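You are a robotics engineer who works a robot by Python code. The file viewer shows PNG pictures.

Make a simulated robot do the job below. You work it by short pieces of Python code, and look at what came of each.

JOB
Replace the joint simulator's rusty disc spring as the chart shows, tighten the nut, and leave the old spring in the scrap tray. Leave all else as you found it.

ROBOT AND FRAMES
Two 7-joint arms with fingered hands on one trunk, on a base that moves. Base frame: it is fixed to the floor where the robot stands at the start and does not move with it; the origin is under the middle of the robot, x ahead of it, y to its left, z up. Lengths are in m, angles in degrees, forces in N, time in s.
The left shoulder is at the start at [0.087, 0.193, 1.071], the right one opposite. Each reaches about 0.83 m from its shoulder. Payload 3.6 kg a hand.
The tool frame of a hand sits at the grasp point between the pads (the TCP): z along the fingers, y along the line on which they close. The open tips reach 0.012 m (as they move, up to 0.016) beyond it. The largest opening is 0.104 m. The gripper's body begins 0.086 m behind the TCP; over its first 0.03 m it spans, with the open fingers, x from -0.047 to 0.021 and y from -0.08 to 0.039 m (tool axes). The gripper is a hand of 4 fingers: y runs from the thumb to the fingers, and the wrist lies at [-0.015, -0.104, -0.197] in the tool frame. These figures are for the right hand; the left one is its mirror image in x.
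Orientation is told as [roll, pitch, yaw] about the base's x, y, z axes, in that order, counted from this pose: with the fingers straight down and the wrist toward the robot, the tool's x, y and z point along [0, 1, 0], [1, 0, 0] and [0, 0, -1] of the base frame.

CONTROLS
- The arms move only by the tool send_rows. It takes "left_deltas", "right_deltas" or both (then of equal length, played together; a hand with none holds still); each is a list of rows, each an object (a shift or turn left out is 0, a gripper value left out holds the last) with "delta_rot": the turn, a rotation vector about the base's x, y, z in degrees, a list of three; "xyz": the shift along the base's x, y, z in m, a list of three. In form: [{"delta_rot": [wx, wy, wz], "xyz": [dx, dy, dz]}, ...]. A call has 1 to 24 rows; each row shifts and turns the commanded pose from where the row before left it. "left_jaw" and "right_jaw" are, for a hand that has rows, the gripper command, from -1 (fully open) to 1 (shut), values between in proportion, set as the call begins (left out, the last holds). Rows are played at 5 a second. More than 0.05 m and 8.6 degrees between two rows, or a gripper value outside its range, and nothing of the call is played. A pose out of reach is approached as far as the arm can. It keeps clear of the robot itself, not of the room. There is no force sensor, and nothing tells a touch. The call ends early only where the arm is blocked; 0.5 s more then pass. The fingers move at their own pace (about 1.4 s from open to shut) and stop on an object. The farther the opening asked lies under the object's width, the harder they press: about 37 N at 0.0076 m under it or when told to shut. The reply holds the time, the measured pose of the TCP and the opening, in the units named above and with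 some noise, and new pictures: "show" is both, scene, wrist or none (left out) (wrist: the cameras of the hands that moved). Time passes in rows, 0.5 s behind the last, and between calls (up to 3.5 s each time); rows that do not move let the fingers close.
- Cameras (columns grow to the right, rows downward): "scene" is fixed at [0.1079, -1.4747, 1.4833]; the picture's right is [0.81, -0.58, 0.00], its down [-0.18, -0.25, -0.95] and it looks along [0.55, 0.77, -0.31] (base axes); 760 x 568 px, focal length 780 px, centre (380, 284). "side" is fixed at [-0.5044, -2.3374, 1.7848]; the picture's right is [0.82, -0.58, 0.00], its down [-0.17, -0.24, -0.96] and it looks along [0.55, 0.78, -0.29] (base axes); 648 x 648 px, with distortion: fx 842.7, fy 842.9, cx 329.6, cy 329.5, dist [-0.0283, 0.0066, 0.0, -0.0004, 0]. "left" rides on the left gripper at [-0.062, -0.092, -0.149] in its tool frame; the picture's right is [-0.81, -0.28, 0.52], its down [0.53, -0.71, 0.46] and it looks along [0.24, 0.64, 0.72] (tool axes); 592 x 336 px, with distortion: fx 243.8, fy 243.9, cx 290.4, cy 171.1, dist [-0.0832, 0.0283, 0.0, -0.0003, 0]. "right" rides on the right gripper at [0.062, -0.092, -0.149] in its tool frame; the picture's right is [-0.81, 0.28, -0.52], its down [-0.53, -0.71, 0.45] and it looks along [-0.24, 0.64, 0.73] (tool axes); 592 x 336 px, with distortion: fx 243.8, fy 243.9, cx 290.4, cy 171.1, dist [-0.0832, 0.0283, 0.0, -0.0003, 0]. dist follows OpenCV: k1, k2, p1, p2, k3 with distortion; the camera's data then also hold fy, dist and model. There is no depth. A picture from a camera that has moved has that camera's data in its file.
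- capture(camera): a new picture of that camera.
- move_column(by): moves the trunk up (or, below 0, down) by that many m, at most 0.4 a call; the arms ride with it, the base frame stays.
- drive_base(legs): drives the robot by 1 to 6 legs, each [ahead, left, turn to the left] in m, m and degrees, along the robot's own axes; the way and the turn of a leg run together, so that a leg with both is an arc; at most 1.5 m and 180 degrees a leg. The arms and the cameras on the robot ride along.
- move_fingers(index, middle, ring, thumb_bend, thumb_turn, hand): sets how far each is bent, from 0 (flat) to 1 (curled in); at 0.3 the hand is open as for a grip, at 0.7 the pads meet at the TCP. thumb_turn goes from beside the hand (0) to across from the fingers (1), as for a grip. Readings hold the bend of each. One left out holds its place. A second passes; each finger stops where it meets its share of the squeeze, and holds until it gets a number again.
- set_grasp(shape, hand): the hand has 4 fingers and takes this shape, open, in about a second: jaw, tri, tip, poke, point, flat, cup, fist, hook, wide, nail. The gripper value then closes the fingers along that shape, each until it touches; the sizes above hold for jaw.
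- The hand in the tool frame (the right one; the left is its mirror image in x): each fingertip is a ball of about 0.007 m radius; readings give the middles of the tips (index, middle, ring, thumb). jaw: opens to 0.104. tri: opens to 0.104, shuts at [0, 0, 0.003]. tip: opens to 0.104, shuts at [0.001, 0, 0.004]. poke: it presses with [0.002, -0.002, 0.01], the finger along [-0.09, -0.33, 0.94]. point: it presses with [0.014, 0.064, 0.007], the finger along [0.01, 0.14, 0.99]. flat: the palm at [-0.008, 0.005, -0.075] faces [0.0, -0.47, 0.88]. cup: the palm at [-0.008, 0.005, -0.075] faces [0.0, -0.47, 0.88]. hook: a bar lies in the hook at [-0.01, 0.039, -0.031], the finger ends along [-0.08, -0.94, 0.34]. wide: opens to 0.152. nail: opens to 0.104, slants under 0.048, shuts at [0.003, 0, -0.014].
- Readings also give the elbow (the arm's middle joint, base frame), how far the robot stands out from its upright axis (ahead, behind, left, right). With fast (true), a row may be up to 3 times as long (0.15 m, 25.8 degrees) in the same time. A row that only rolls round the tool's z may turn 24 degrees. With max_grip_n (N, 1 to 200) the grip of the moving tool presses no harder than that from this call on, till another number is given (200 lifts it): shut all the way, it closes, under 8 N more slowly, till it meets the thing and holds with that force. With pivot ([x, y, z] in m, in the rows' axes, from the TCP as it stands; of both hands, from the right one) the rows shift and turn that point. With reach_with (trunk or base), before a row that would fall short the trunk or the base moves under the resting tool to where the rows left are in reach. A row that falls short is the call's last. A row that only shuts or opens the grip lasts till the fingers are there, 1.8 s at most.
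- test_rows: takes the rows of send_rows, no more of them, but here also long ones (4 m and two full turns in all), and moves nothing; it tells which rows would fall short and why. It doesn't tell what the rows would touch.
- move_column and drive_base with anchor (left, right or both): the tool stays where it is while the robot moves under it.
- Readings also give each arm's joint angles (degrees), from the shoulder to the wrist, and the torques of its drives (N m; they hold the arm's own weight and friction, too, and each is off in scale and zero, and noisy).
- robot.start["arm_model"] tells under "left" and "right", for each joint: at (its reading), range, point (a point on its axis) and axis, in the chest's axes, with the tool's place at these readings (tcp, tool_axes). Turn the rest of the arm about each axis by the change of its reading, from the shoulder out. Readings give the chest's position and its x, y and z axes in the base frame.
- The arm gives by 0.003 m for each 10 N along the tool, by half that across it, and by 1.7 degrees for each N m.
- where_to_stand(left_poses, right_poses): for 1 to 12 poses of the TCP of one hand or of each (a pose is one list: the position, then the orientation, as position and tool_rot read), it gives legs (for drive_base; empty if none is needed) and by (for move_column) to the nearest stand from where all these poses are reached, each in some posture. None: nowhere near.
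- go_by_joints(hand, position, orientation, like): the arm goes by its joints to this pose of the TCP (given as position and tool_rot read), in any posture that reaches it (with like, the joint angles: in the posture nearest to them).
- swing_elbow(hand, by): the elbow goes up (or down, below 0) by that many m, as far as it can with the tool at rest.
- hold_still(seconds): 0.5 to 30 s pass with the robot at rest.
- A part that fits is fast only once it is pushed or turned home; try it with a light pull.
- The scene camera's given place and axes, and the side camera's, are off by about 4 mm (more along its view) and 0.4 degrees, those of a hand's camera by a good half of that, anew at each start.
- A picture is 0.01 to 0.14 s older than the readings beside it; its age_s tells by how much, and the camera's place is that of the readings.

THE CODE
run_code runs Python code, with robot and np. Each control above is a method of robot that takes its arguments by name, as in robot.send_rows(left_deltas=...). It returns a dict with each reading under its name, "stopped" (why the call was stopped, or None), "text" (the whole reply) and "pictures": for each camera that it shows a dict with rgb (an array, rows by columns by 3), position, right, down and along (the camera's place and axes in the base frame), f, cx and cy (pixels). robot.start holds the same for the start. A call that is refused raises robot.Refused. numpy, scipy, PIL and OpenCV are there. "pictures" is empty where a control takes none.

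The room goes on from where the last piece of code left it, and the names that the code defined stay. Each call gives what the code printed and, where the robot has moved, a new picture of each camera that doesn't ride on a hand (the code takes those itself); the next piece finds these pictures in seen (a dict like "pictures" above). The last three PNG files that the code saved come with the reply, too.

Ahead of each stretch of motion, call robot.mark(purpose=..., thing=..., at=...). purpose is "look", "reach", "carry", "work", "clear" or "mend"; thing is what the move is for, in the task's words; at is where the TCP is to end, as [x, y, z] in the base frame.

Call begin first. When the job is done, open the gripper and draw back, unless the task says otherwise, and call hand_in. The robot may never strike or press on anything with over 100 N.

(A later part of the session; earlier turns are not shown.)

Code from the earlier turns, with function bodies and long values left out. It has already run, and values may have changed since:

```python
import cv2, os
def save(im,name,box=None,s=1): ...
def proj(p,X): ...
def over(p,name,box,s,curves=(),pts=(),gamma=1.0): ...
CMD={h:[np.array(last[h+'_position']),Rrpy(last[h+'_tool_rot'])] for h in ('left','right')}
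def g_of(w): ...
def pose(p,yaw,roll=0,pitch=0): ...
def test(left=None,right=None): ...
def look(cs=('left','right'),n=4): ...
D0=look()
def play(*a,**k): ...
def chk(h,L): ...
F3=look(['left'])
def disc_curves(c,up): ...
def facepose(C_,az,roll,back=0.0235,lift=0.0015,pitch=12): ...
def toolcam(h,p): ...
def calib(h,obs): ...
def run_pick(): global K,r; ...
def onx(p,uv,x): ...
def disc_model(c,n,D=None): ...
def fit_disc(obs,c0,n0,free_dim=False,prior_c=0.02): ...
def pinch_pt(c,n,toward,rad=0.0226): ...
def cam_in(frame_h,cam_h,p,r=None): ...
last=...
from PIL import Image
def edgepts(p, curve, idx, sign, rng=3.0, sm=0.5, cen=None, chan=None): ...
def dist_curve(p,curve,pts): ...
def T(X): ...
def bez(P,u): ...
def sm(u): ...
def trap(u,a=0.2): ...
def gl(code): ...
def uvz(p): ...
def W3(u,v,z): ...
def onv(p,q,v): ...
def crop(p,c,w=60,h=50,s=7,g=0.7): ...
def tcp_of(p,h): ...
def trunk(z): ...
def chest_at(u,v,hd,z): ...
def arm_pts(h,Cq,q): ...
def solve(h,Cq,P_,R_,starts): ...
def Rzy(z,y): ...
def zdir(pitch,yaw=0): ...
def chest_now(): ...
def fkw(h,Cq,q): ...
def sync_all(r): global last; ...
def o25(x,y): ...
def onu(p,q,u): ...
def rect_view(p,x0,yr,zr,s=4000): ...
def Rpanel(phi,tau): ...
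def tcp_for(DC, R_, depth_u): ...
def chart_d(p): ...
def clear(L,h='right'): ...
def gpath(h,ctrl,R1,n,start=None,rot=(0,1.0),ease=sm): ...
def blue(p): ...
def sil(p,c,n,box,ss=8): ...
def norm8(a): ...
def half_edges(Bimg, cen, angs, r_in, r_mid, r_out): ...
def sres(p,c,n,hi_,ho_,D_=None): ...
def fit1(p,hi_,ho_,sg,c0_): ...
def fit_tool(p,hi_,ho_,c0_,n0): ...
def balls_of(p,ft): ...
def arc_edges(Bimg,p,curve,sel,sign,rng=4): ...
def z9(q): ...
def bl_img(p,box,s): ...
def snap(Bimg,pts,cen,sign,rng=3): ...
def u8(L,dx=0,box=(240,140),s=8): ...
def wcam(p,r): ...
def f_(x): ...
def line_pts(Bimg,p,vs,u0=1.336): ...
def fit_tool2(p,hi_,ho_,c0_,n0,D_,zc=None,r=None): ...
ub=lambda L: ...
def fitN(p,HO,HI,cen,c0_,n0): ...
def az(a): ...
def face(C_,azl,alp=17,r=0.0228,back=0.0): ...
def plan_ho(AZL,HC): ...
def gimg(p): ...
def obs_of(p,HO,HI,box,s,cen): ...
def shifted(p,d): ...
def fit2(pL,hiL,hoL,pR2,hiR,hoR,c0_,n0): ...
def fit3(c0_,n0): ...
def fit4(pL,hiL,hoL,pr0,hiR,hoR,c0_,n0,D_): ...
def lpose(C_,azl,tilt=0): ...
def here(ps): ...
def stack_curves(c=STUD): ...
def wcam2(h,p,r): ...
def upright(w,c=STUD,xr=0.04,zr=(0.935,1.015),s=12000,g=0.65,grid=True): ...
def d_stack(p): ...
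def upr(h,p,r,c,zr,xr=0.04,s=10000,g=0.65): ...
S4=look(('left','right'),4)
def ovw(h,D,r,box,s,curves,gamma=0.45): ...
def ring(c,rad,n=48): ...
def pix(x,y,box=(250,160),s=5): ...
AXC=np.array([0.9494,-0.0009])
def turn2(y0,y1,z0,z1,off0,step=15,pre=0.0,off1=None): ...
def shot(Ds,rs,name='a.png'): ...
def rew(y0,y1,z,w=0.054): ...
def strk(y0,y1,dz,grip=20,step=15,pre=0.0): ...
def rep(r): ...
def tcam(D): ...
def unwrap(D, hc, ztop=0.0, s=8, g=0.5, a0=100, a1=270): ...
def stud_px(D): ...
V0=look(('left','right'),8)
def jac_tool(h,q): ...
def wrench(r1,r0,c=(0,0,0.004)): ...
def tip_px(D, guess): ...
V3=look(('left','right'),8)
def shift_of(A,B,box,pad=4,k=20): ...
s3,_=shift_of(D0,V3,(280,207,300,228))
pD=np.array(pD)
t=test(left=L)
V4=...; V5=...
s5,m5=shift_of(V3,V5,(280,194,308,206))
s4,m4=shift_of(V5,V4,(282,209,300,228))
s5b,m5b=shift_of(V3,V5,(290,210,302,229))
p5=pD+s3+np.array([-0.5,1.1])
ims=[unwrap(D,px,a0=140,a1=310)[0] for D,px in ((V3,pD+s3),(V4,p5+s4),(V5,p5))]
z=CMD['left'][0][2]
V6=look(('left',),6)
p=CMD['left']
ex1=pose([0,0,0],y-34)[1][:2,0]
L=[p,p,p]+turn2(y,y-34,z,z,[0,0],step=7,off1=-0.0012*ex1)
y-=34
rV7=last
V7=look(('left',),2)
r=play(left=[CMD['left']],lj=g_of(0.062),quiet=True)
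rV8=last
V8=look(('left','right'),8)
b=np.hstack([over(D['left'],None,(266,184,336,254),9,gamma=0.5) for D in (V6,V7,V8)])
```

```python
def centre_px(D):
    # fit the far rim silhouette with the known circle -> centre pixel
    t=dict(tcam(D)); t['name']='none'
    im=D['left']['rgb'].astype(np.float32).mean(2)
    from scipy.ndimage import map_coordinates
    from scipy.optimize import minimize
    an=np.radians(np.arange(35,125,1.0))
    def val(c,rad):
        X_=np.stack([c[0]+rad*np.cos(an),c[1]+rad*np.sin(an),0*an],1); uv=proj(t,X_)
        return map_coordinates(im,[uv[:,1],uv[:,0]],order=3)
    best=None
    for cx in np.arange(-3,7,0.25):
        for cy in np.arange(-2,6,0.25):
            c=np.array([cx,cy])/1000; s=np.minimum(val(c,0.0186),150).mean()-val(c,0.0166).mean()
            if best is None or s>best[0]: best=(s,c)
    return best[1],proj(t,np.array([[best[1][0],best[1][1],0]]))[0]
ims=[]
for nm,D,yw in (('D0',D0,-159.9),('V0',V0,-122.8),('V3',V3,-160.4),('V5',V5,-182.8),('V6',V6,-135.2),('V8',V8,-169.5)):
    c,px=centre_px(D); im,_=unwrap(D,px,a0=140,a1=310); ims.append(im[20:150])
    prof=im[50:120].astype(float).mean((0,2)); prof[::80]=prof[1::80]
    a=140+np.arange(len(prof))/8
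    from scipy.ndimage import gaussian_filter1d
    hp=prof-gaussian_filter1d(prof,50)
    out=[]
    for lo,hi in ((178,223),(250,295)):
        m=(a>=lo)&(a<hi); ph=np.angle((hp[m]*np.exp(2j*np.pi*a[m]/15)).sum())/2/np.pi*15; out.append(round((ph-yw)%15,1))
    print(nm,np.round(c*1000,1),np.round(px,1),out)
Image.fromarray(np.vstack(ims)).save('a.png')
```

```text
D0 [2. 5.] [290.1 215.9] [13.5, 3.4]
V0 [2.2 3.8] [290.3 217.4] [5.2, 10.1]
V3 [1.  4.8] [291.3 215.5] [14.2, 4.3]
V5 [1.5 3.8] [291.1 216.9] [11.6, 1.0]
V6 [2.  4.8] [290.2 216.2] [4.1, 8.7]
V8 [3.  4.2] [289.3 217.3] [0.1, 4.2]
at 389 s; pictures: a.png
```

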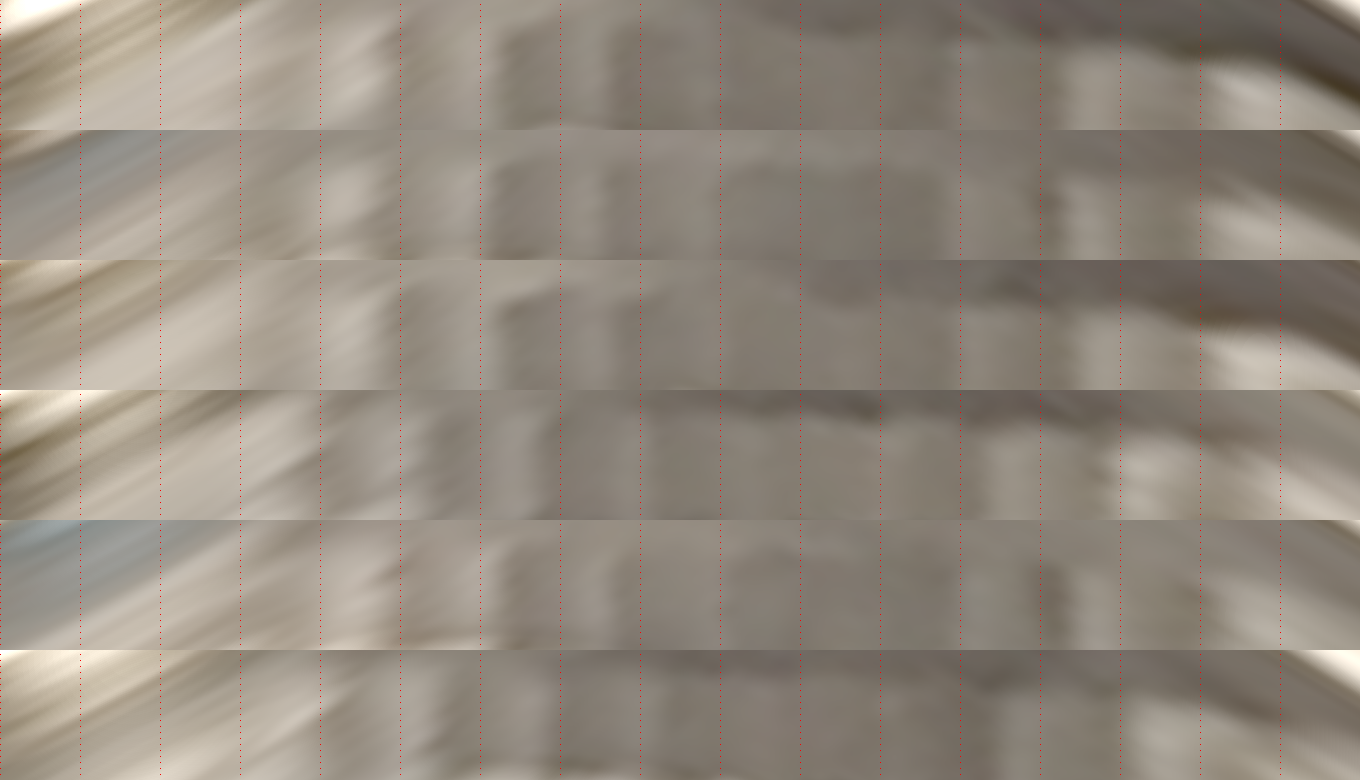

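```python
from scipy.ndimage import map_coordinates, gaussian_filter1d
from scipy.optimize import least_squares
def rimfit(D,zt,c0,a0,a1,r0=0.018,fixr=None):
    t=dict(tcam(D)); t['name']='none'; im=D['left']['rgb'].astype(np.float32).mean(2)
    c=np.array(c0,float); an=np.radians(np.arange(a0,a1,0.5)); rs=np.arange(-0.003,0.003,0.00005)
    for it in range(3):
        RR,AA=np.meshgrid(r0+rs,an)
        X_=np.stack([c[0]+RR*np.cos(AA),c[1]+RR*np.sin(AA),0*RR+zt],-1).reshape(-1,3); uv=proj(t,X_)
        v=map_coordinates(im,[uv[:,1],uv[:,0]],order=3).reshape(RR.shape)
        lo=v[:,:15].mean(1,keepdims=True); hi=v[:,-15:].mean(1,keepdims=True)
        f=(v-lo)/(hi-lo); re=np.array([r0+rs[np.argmax(f[i]>0.5)] for i in range(len(an))])
        P_=np.stack([c[0]+re*np.cos(an),c[1]+re*np.sin(an)],1)
        if fixr is None:
            s=least_squares(lambda x:np.hypot(*(P_-x[:2]).T)-x[2],[c[0],c[1],r0],loss='soft_l1',f_scale=0.0003); c=s.x[:2]; r0=s.x[2]
        else:
            s=least_squares(lambda x:np.hypot(*(P_-x[:2]).T)-fixr,[c[0],c[1]],loss='soft_l1',f_scale=0.0003); c=s.x[:2]; r0=fixr
    ang=np.unwrap(np.arctan2(P_[:,1]-c[1],P_[:,0]-c[0])); dr=np.hypot(*(P_-c).T)-r0
    return c,r0,ang,dr,v
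import matplotlib; matplotlib.use('Agg'); import matplotlib.pyplot as plt
fig,ax=plt.subplots(6,2,figsize=(16,12))
for i,(nm,D,zt,c0,a0,a1) in enumerate((('S4',S4,0.0298,(0.001,0.002),-35,135),('F3',F3,0.031,(0.001,0.002),-35,135),('D0',D0,-0.001,(0.0015,0.003),25,125),('V3',V3,-0.003,(0.0,0.002),25,125),('V5',V5,-0.001,(0.001,0.003),25,125),('V8',V8,-0.002,(0.002,0.003),25,125))):
    c,r0_,ang,dr,v=rimfit(D,zt,c0,a0,a1,fixr=(None if i<2 else 0.0178))
    hp=dr-gaussian_filter1d(dr,14); Ns=np.arange(16,40,0.1); S=np.array([abs((hp*np.hanning(len(hp))*np.exp(1j*n*ang)).sum()) for n in Ns])
    print(nm,np.round(c*1000,1),round(r0_*1000,2),'N',round(Ns[S.argmax()],1))
    ax[i,0].plot(np.degrees(ang),dr*1000); ax[i,1].plot(Ns,S); ax[i,0].set_title(nm)
plt.tight_layout(); plt.savefig('a.png',dpi=80)
```

```text
Traceback (most recent call last):
  File "code177", line 20, in <module>
    import matplotlib; matplotlib.use('Agg'); import matplotlib.pyplot as plt
    ^^^^^^^^^^^^^^^^^
ModuleNotFoundError: No module named 'matplotlib'
at 389 s; pictures: none, as the robot has not moved
```

```python
can=np.full((6*160,1500,3),255,np.uint8); RF={}
for i,(nm,D,zt,c0,a0,a1) in enumerate((('S4',S4,0.0298,(0.001,0.002),-35,135),('F3',F3,0.031,(0.001,0.002),-35,135),('D0',D0,-0.001,(0.0015,0.003),25,125),('V3',V3,-0.003,(0.0,0.002),25,125),('V5',V5,-0.001,(0.001,0.003),25,125),('V8',V8,-0.002,(0.002,0.003),25,125))):
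    c,r0_,ang,dr,v=rimfit(D,zt,c0,a0,a1,fixr=(None if i<2 else 0.0178))
    hp=dr-gaussian_filter1d(dr,14); Ns=np.arange(16,40,0.1); S=np.array([abs((hp*np.hanning(len(hp))*np.exp(1j*n*ang)).sum()) for n in Ns])
    print(nm,np.round(c*1000,1),round(r0_*1000,2),'N',round(Ns[S.argmax()],1)); RF[nm]=(c,ang,hp)
    pts=np.stack([(np.degrees(ang)+40)*6,i*160+80-np.clip(dr*1000,-1.2,1.2)*60],1).astype(np.int32); cv2.polylines(can,[pts],False,(0,0,0),1)
    pts=np.stack([1100+(Ns-16)*16,i*160+150-S/S.max()*140],1).astype(np.int32); cv2.polylines(can,[pts],False,(200,0,0),1)
for n in (20,24,28,32): can[::4,int(1100+(n-16)*16)]=(0,0,255)
for a in range(-30,140,15): can[::4,(a+40)*6]=(0,150,0)
Image.fromarray(can).save('a.png')
b=np.hstack([over(D['left'],None,(286,204,342,260),12,gamma=0.5) for D in (F3,S4)]); Image.fromarray(b).save('b.png')
```

```text
S4 [2.1 2.2] 18.57 N 27.7
F3 [1.7 1.5] 18.62 N 28.0
D0 [0.9 4. ] 17.8 N 24.2
V3 [-0.8  2.5] 17.8 N 27.4
V5 [0.5 2.9] 17.8 N 27.9
V8 [1.1 2.5] 17.8 N 23.5
at 389 s; pictures: a.png, b.png
```

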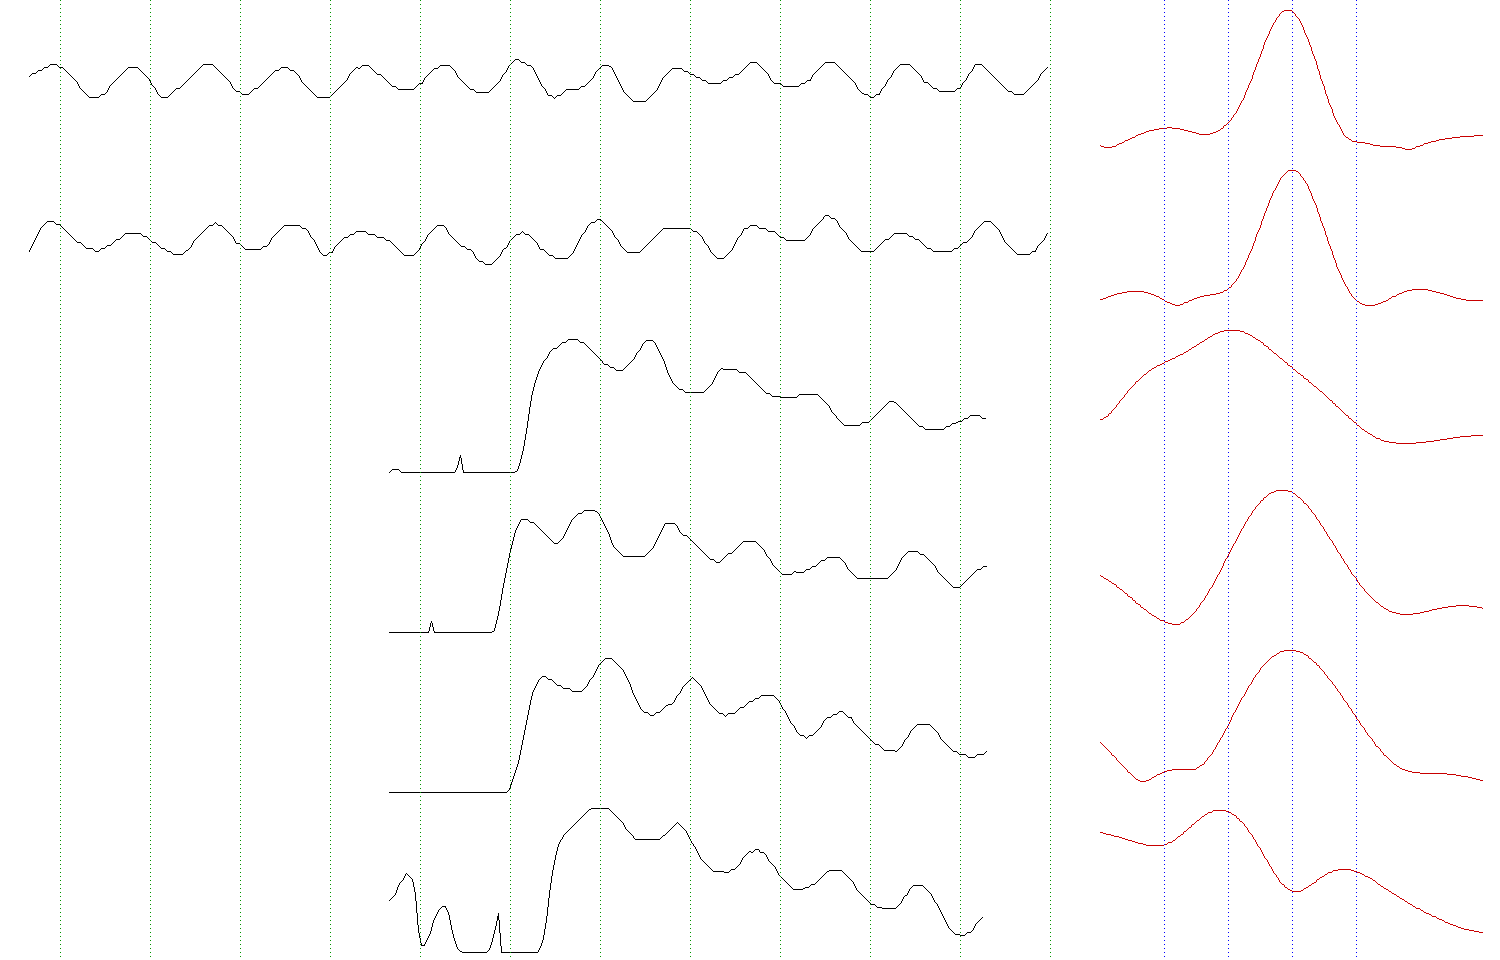

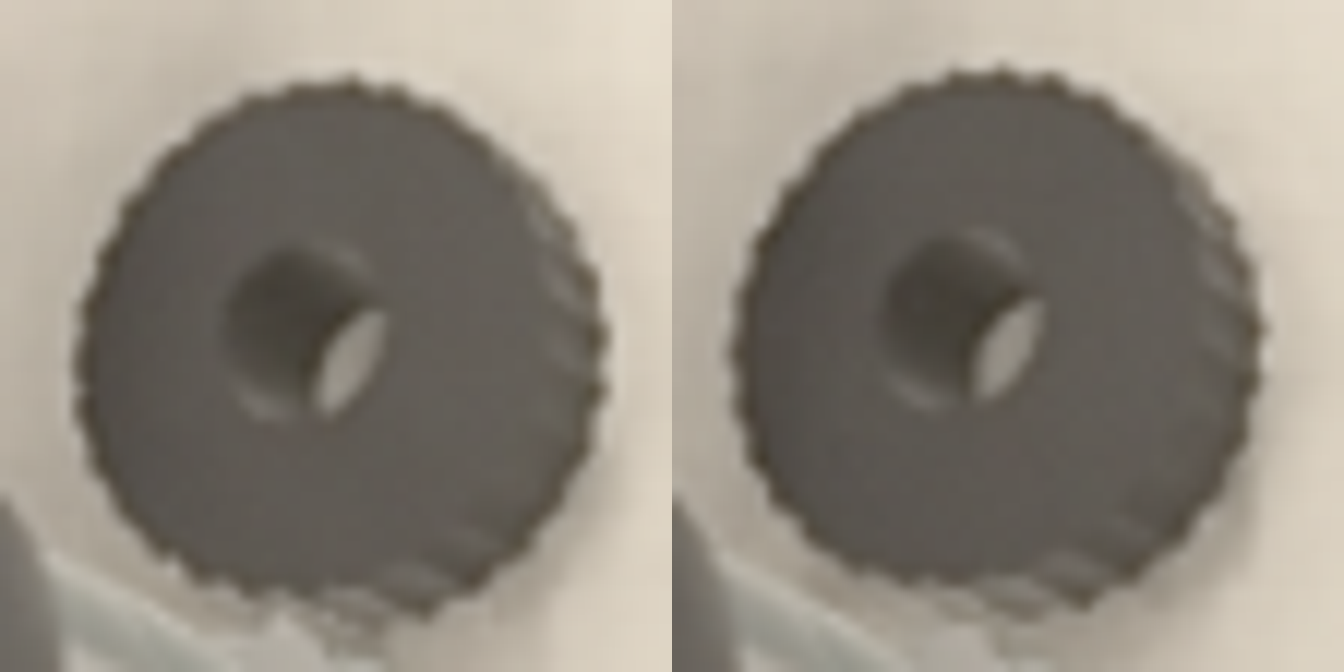

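```python
sl=CMD['left'][0].copy(); sr=CMD['right'][0].copy()
tl=np.array([0.84,0.19,1.09]); tr=np.array([0.83,-0.27,1.08])
n=18
LL=gpath('left',[sl+[0,0,0.07],sl+[0,0,0.10],np.array([0.89,0.11,1.10]),tl],pose(tl,-80)[1],n,rot=(0.22,1.0))
LR=gpath('right',[sr+[-0.01,-0.01,0.05],tr],pose(tr,35)[1],n)
for p in LL[:8]: print(np.round(p[0],3),end=' ')
chk('left',LL); chk('right',LR)
t=test(left=LL,right=LR)
if t.startswith('every row'):
    robot.mark(purpose='clear',thing='joint simulator',at=[float(v) for v in tl])
    r=play(left=LL,right=LR,lj=-1.0,rj=-1.0)
    Z1=look(('left','right','scene'),4)
    save(np.hstack([Z1['left']['rgb'],Z1['right']['rgb']]),'a.png',s=1.6)
    save(Z1['scene'],'b.png',box=(220,160,540,420),s=4)
```

```text
[0.949 0.    1.002] [0.949 0.    1.009] [0.949 0.    1.019] [0.949 0.001 1.031] [0.948 0.003 1.044] [0.946 0.007 1.057] [0.942 0.014 1.068] [0.936 0.025 1.078] max step 0.0269 7.92 18
max step 0.0099 0.0 18
every row is in reach
left fingertips at the last pose, as now bent (base frame): [[0.839, 0.152, 1.084], [0.857, 0.154, 1.084], [0.865, 0.202, 1.144], [0.834, 0.229, 1.085]]
right fingertips at the last pose, as now bent (base frame): [[0.842, -0.258, 1.093], [0.831, -0.28, 1.127], [0.837, -0.295, 1.136], [0.812, -0.28, 1.095]]
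t 393.1 stopped None
left [0.8406, 0.1911, 1.0902] [0.2, -0.1, -80.6] w 0.0963 | err mm [0.6 1.1 0.2] deg [-0.1 -0.2 -0.6]
   tips [[-0.0089, 0.0585, 0.0029], [0.0084, 0.0594, 0.0039], [0.0255, -0.0067, -0.0567], [0.0001, -0.0603, 0.0007]] bend [0.3, 0.3, 0.95, 0.34, 0.97]
   q [130.6, 74.7, -92.6, 128.8, 113.7, -62.3, -20.4] tau [8.01, -1.69, 6.84, -0.25, 0.49, 0.56, 0.0] elb [0.6809, 0.5356, 1.2435]
right [0.8281, -0.2697, 1.0807] [-0.1, -0.2, 34.9] w 0.1 | err mm [-1.9  0.3  0.7] deg [ 0.  -0.2 -0.1]
   tips [[0.0004, 0.0566, 0.0025], [-0.0096, -0.0039, -0.0471], [-0.0249, -0.0068, -0.0559], [-0.0003, -0.059, 0.0021]] bend [0.31, 0.93, 0.95, 0.32, 0.97]
   q [51.1, 57.4, 7.1, 120.0, -94.9, 98.6, 171.9] tau [9.86, 9.25, 4.12, 1.41, 0.24, -0.42, -0.05] elb [0.5529, -0.3986, 1.0787]
at 394 s; pictures: scene, side, a.png, b.png
```

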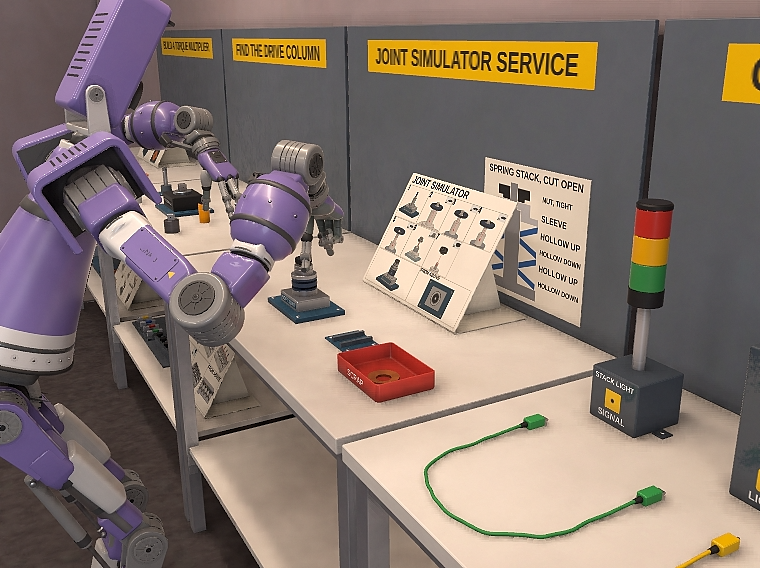

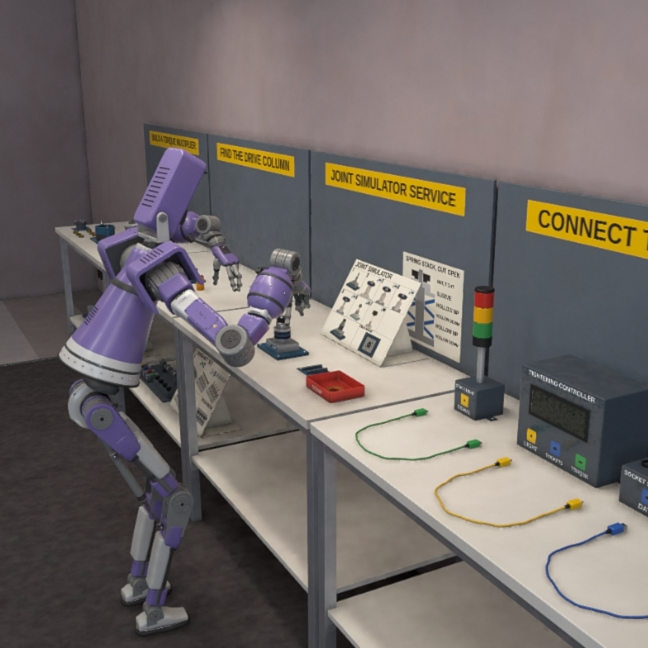

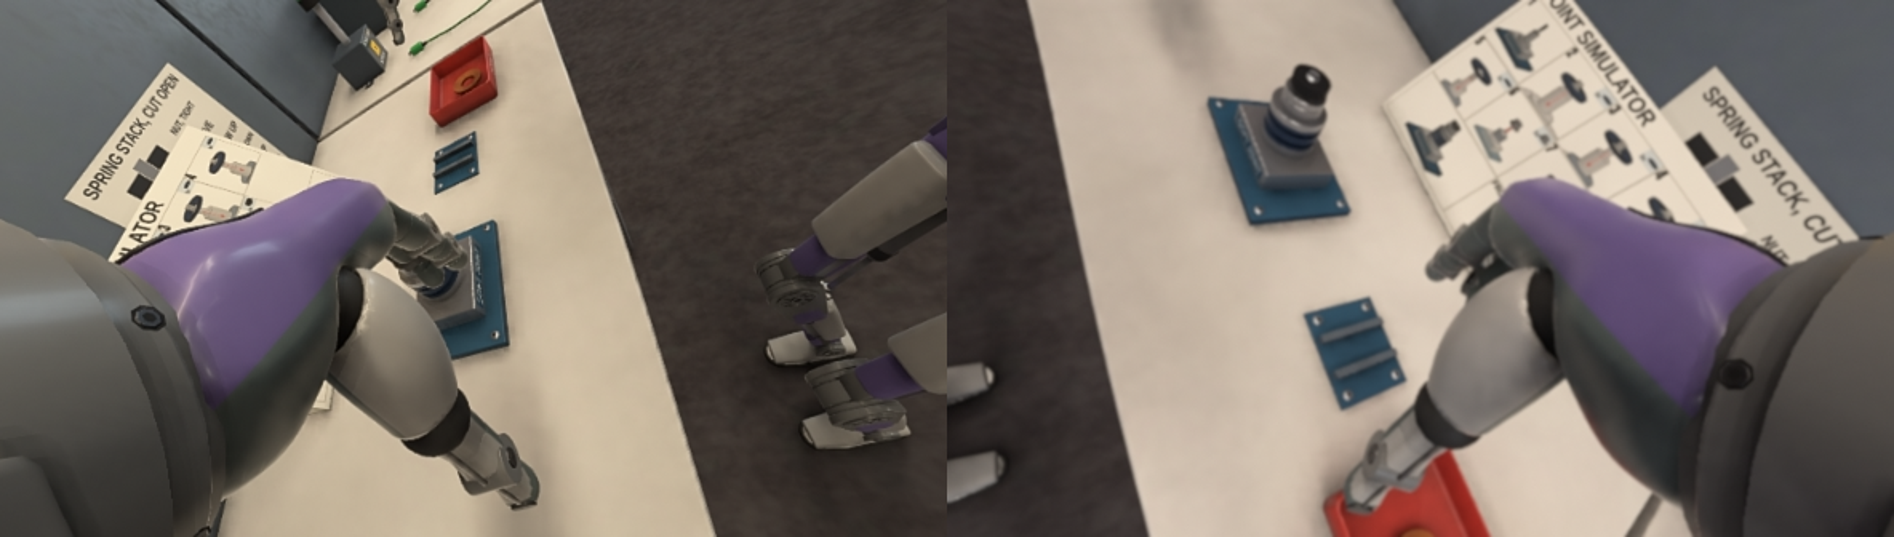

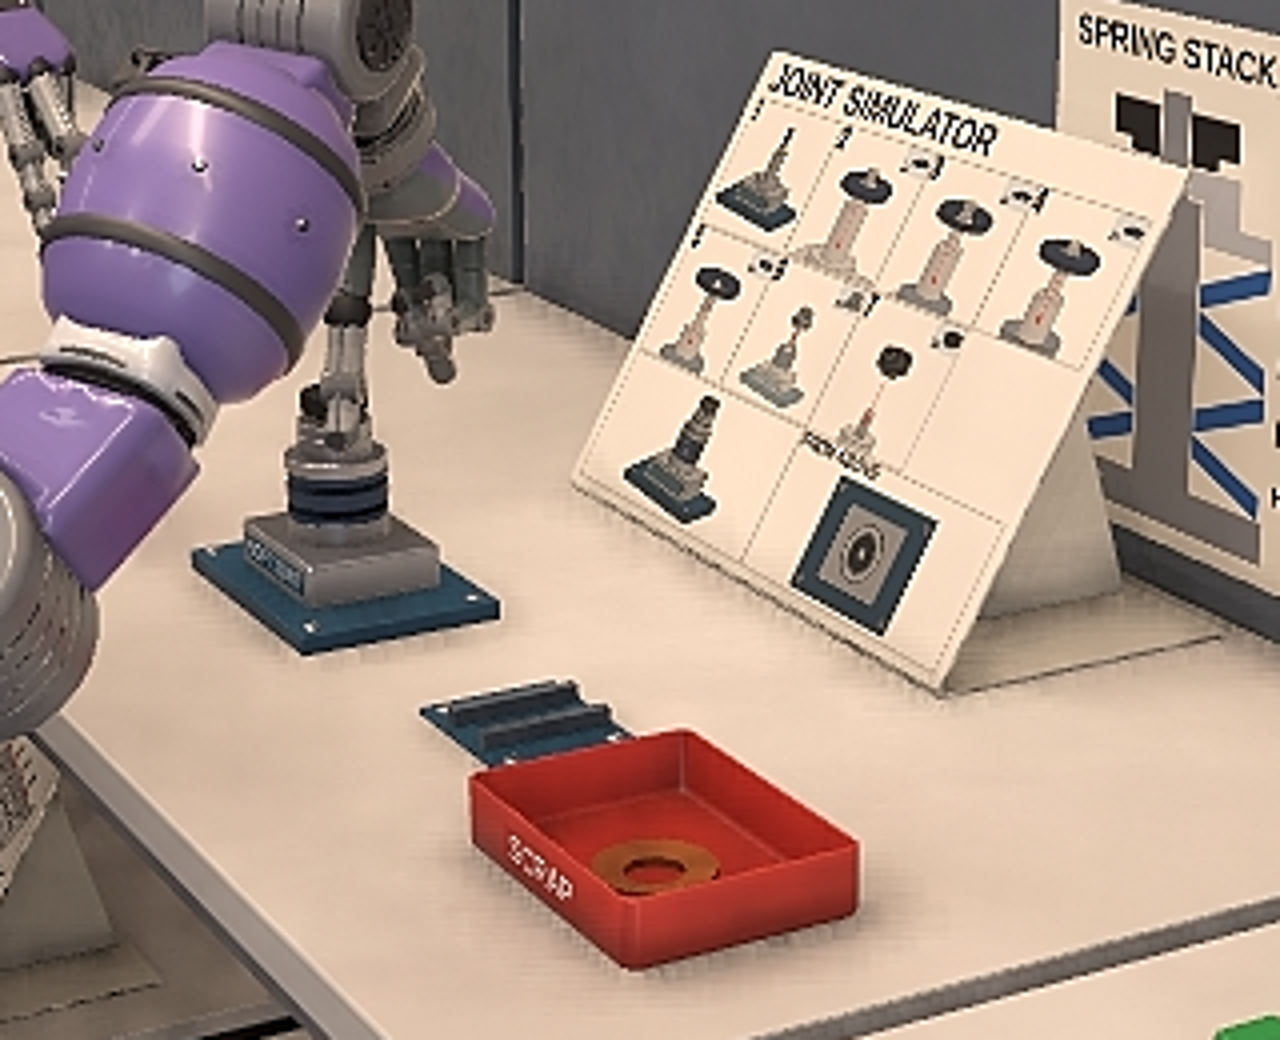

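```python
Z2=look(('side',),4)
s0=robot.start['pictures']
save(np.hstack([s0['scene']['rgb'],Z1['scene']['rgb']]),'a.png',s=1.25)
save(np.hstack([s0['side']['rgb'][120:560],Z2['side']['rgb'][120:560]]),'b.png',s=1.45)
save(Z1['right'],'c.png',box=(160,25,270,135),s=7)
```

```text
at 396 s; pictures: a.png, b.png, c.png
```

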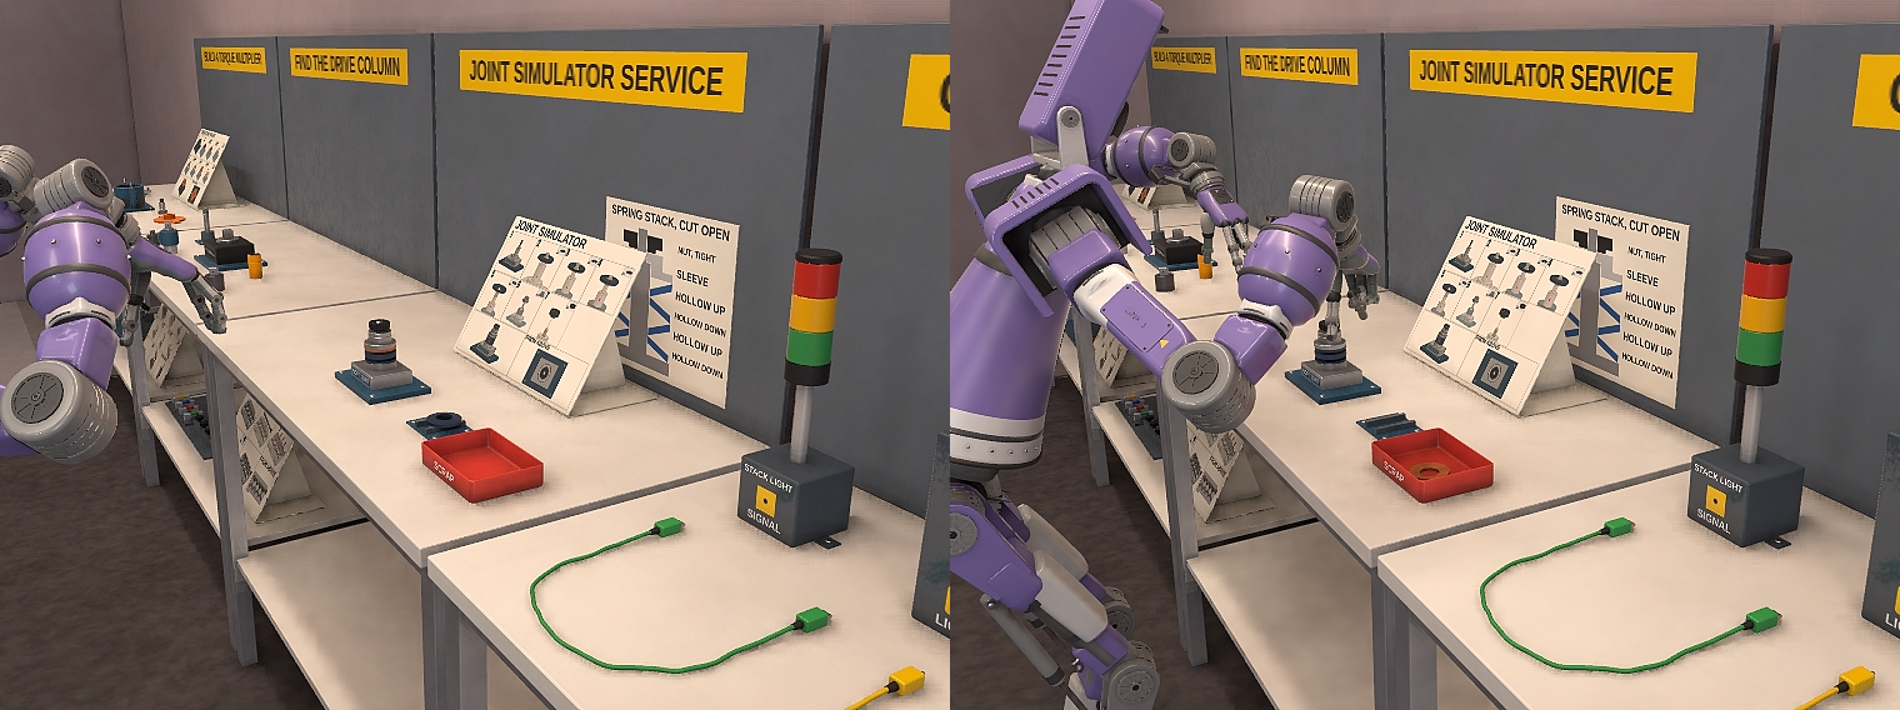

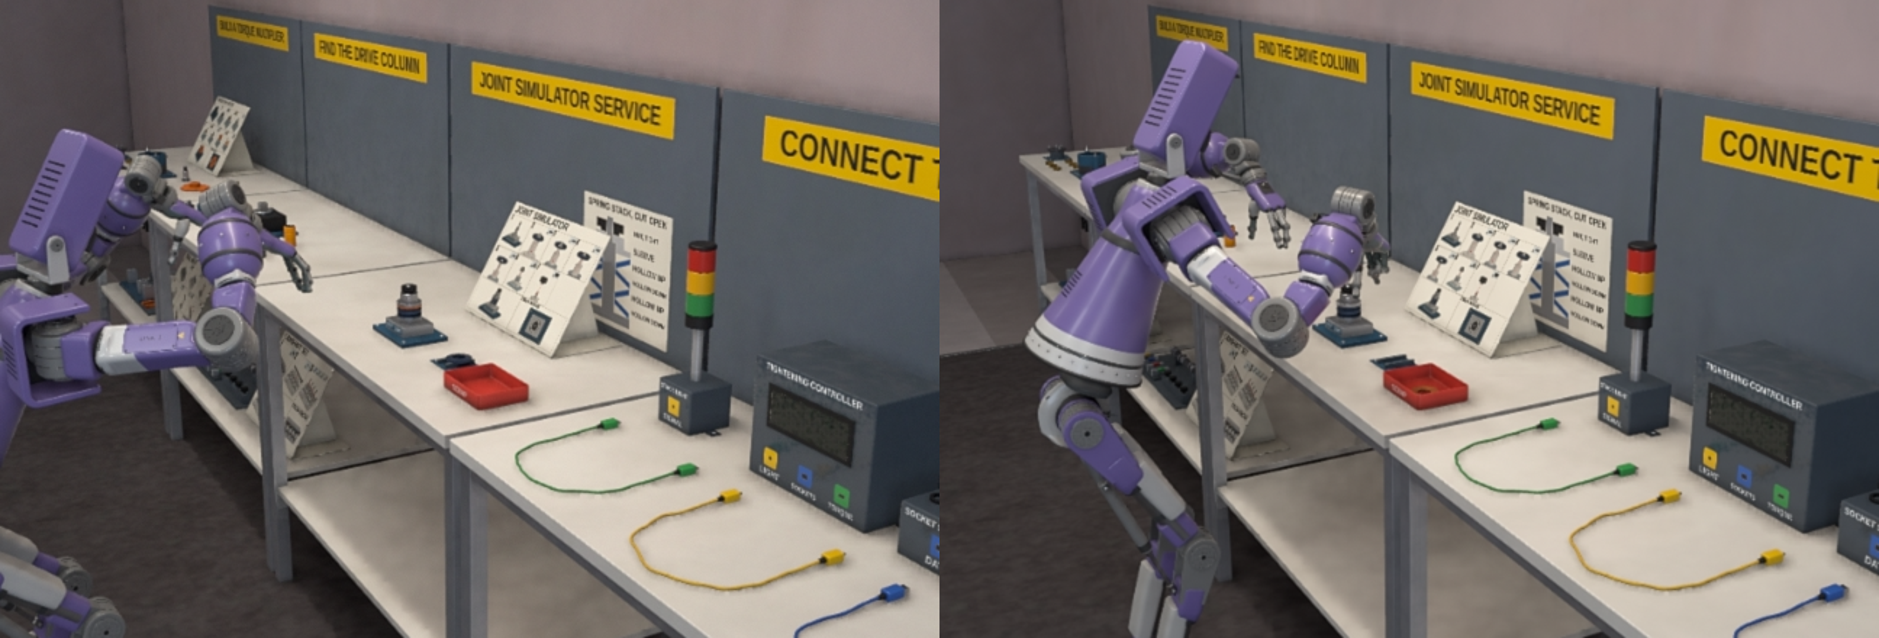

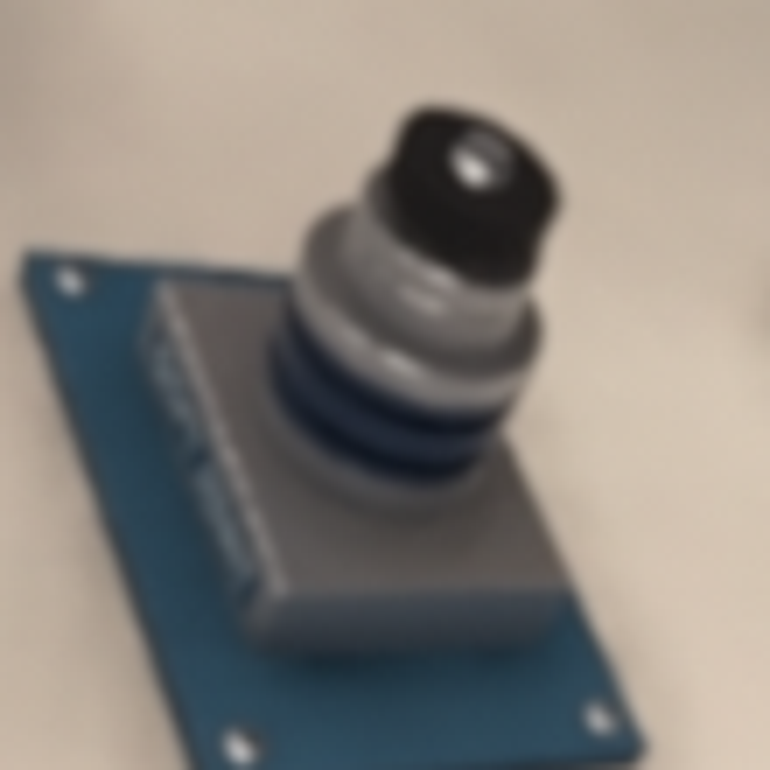

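Request:
hand_in()

```text
Handed in.
```

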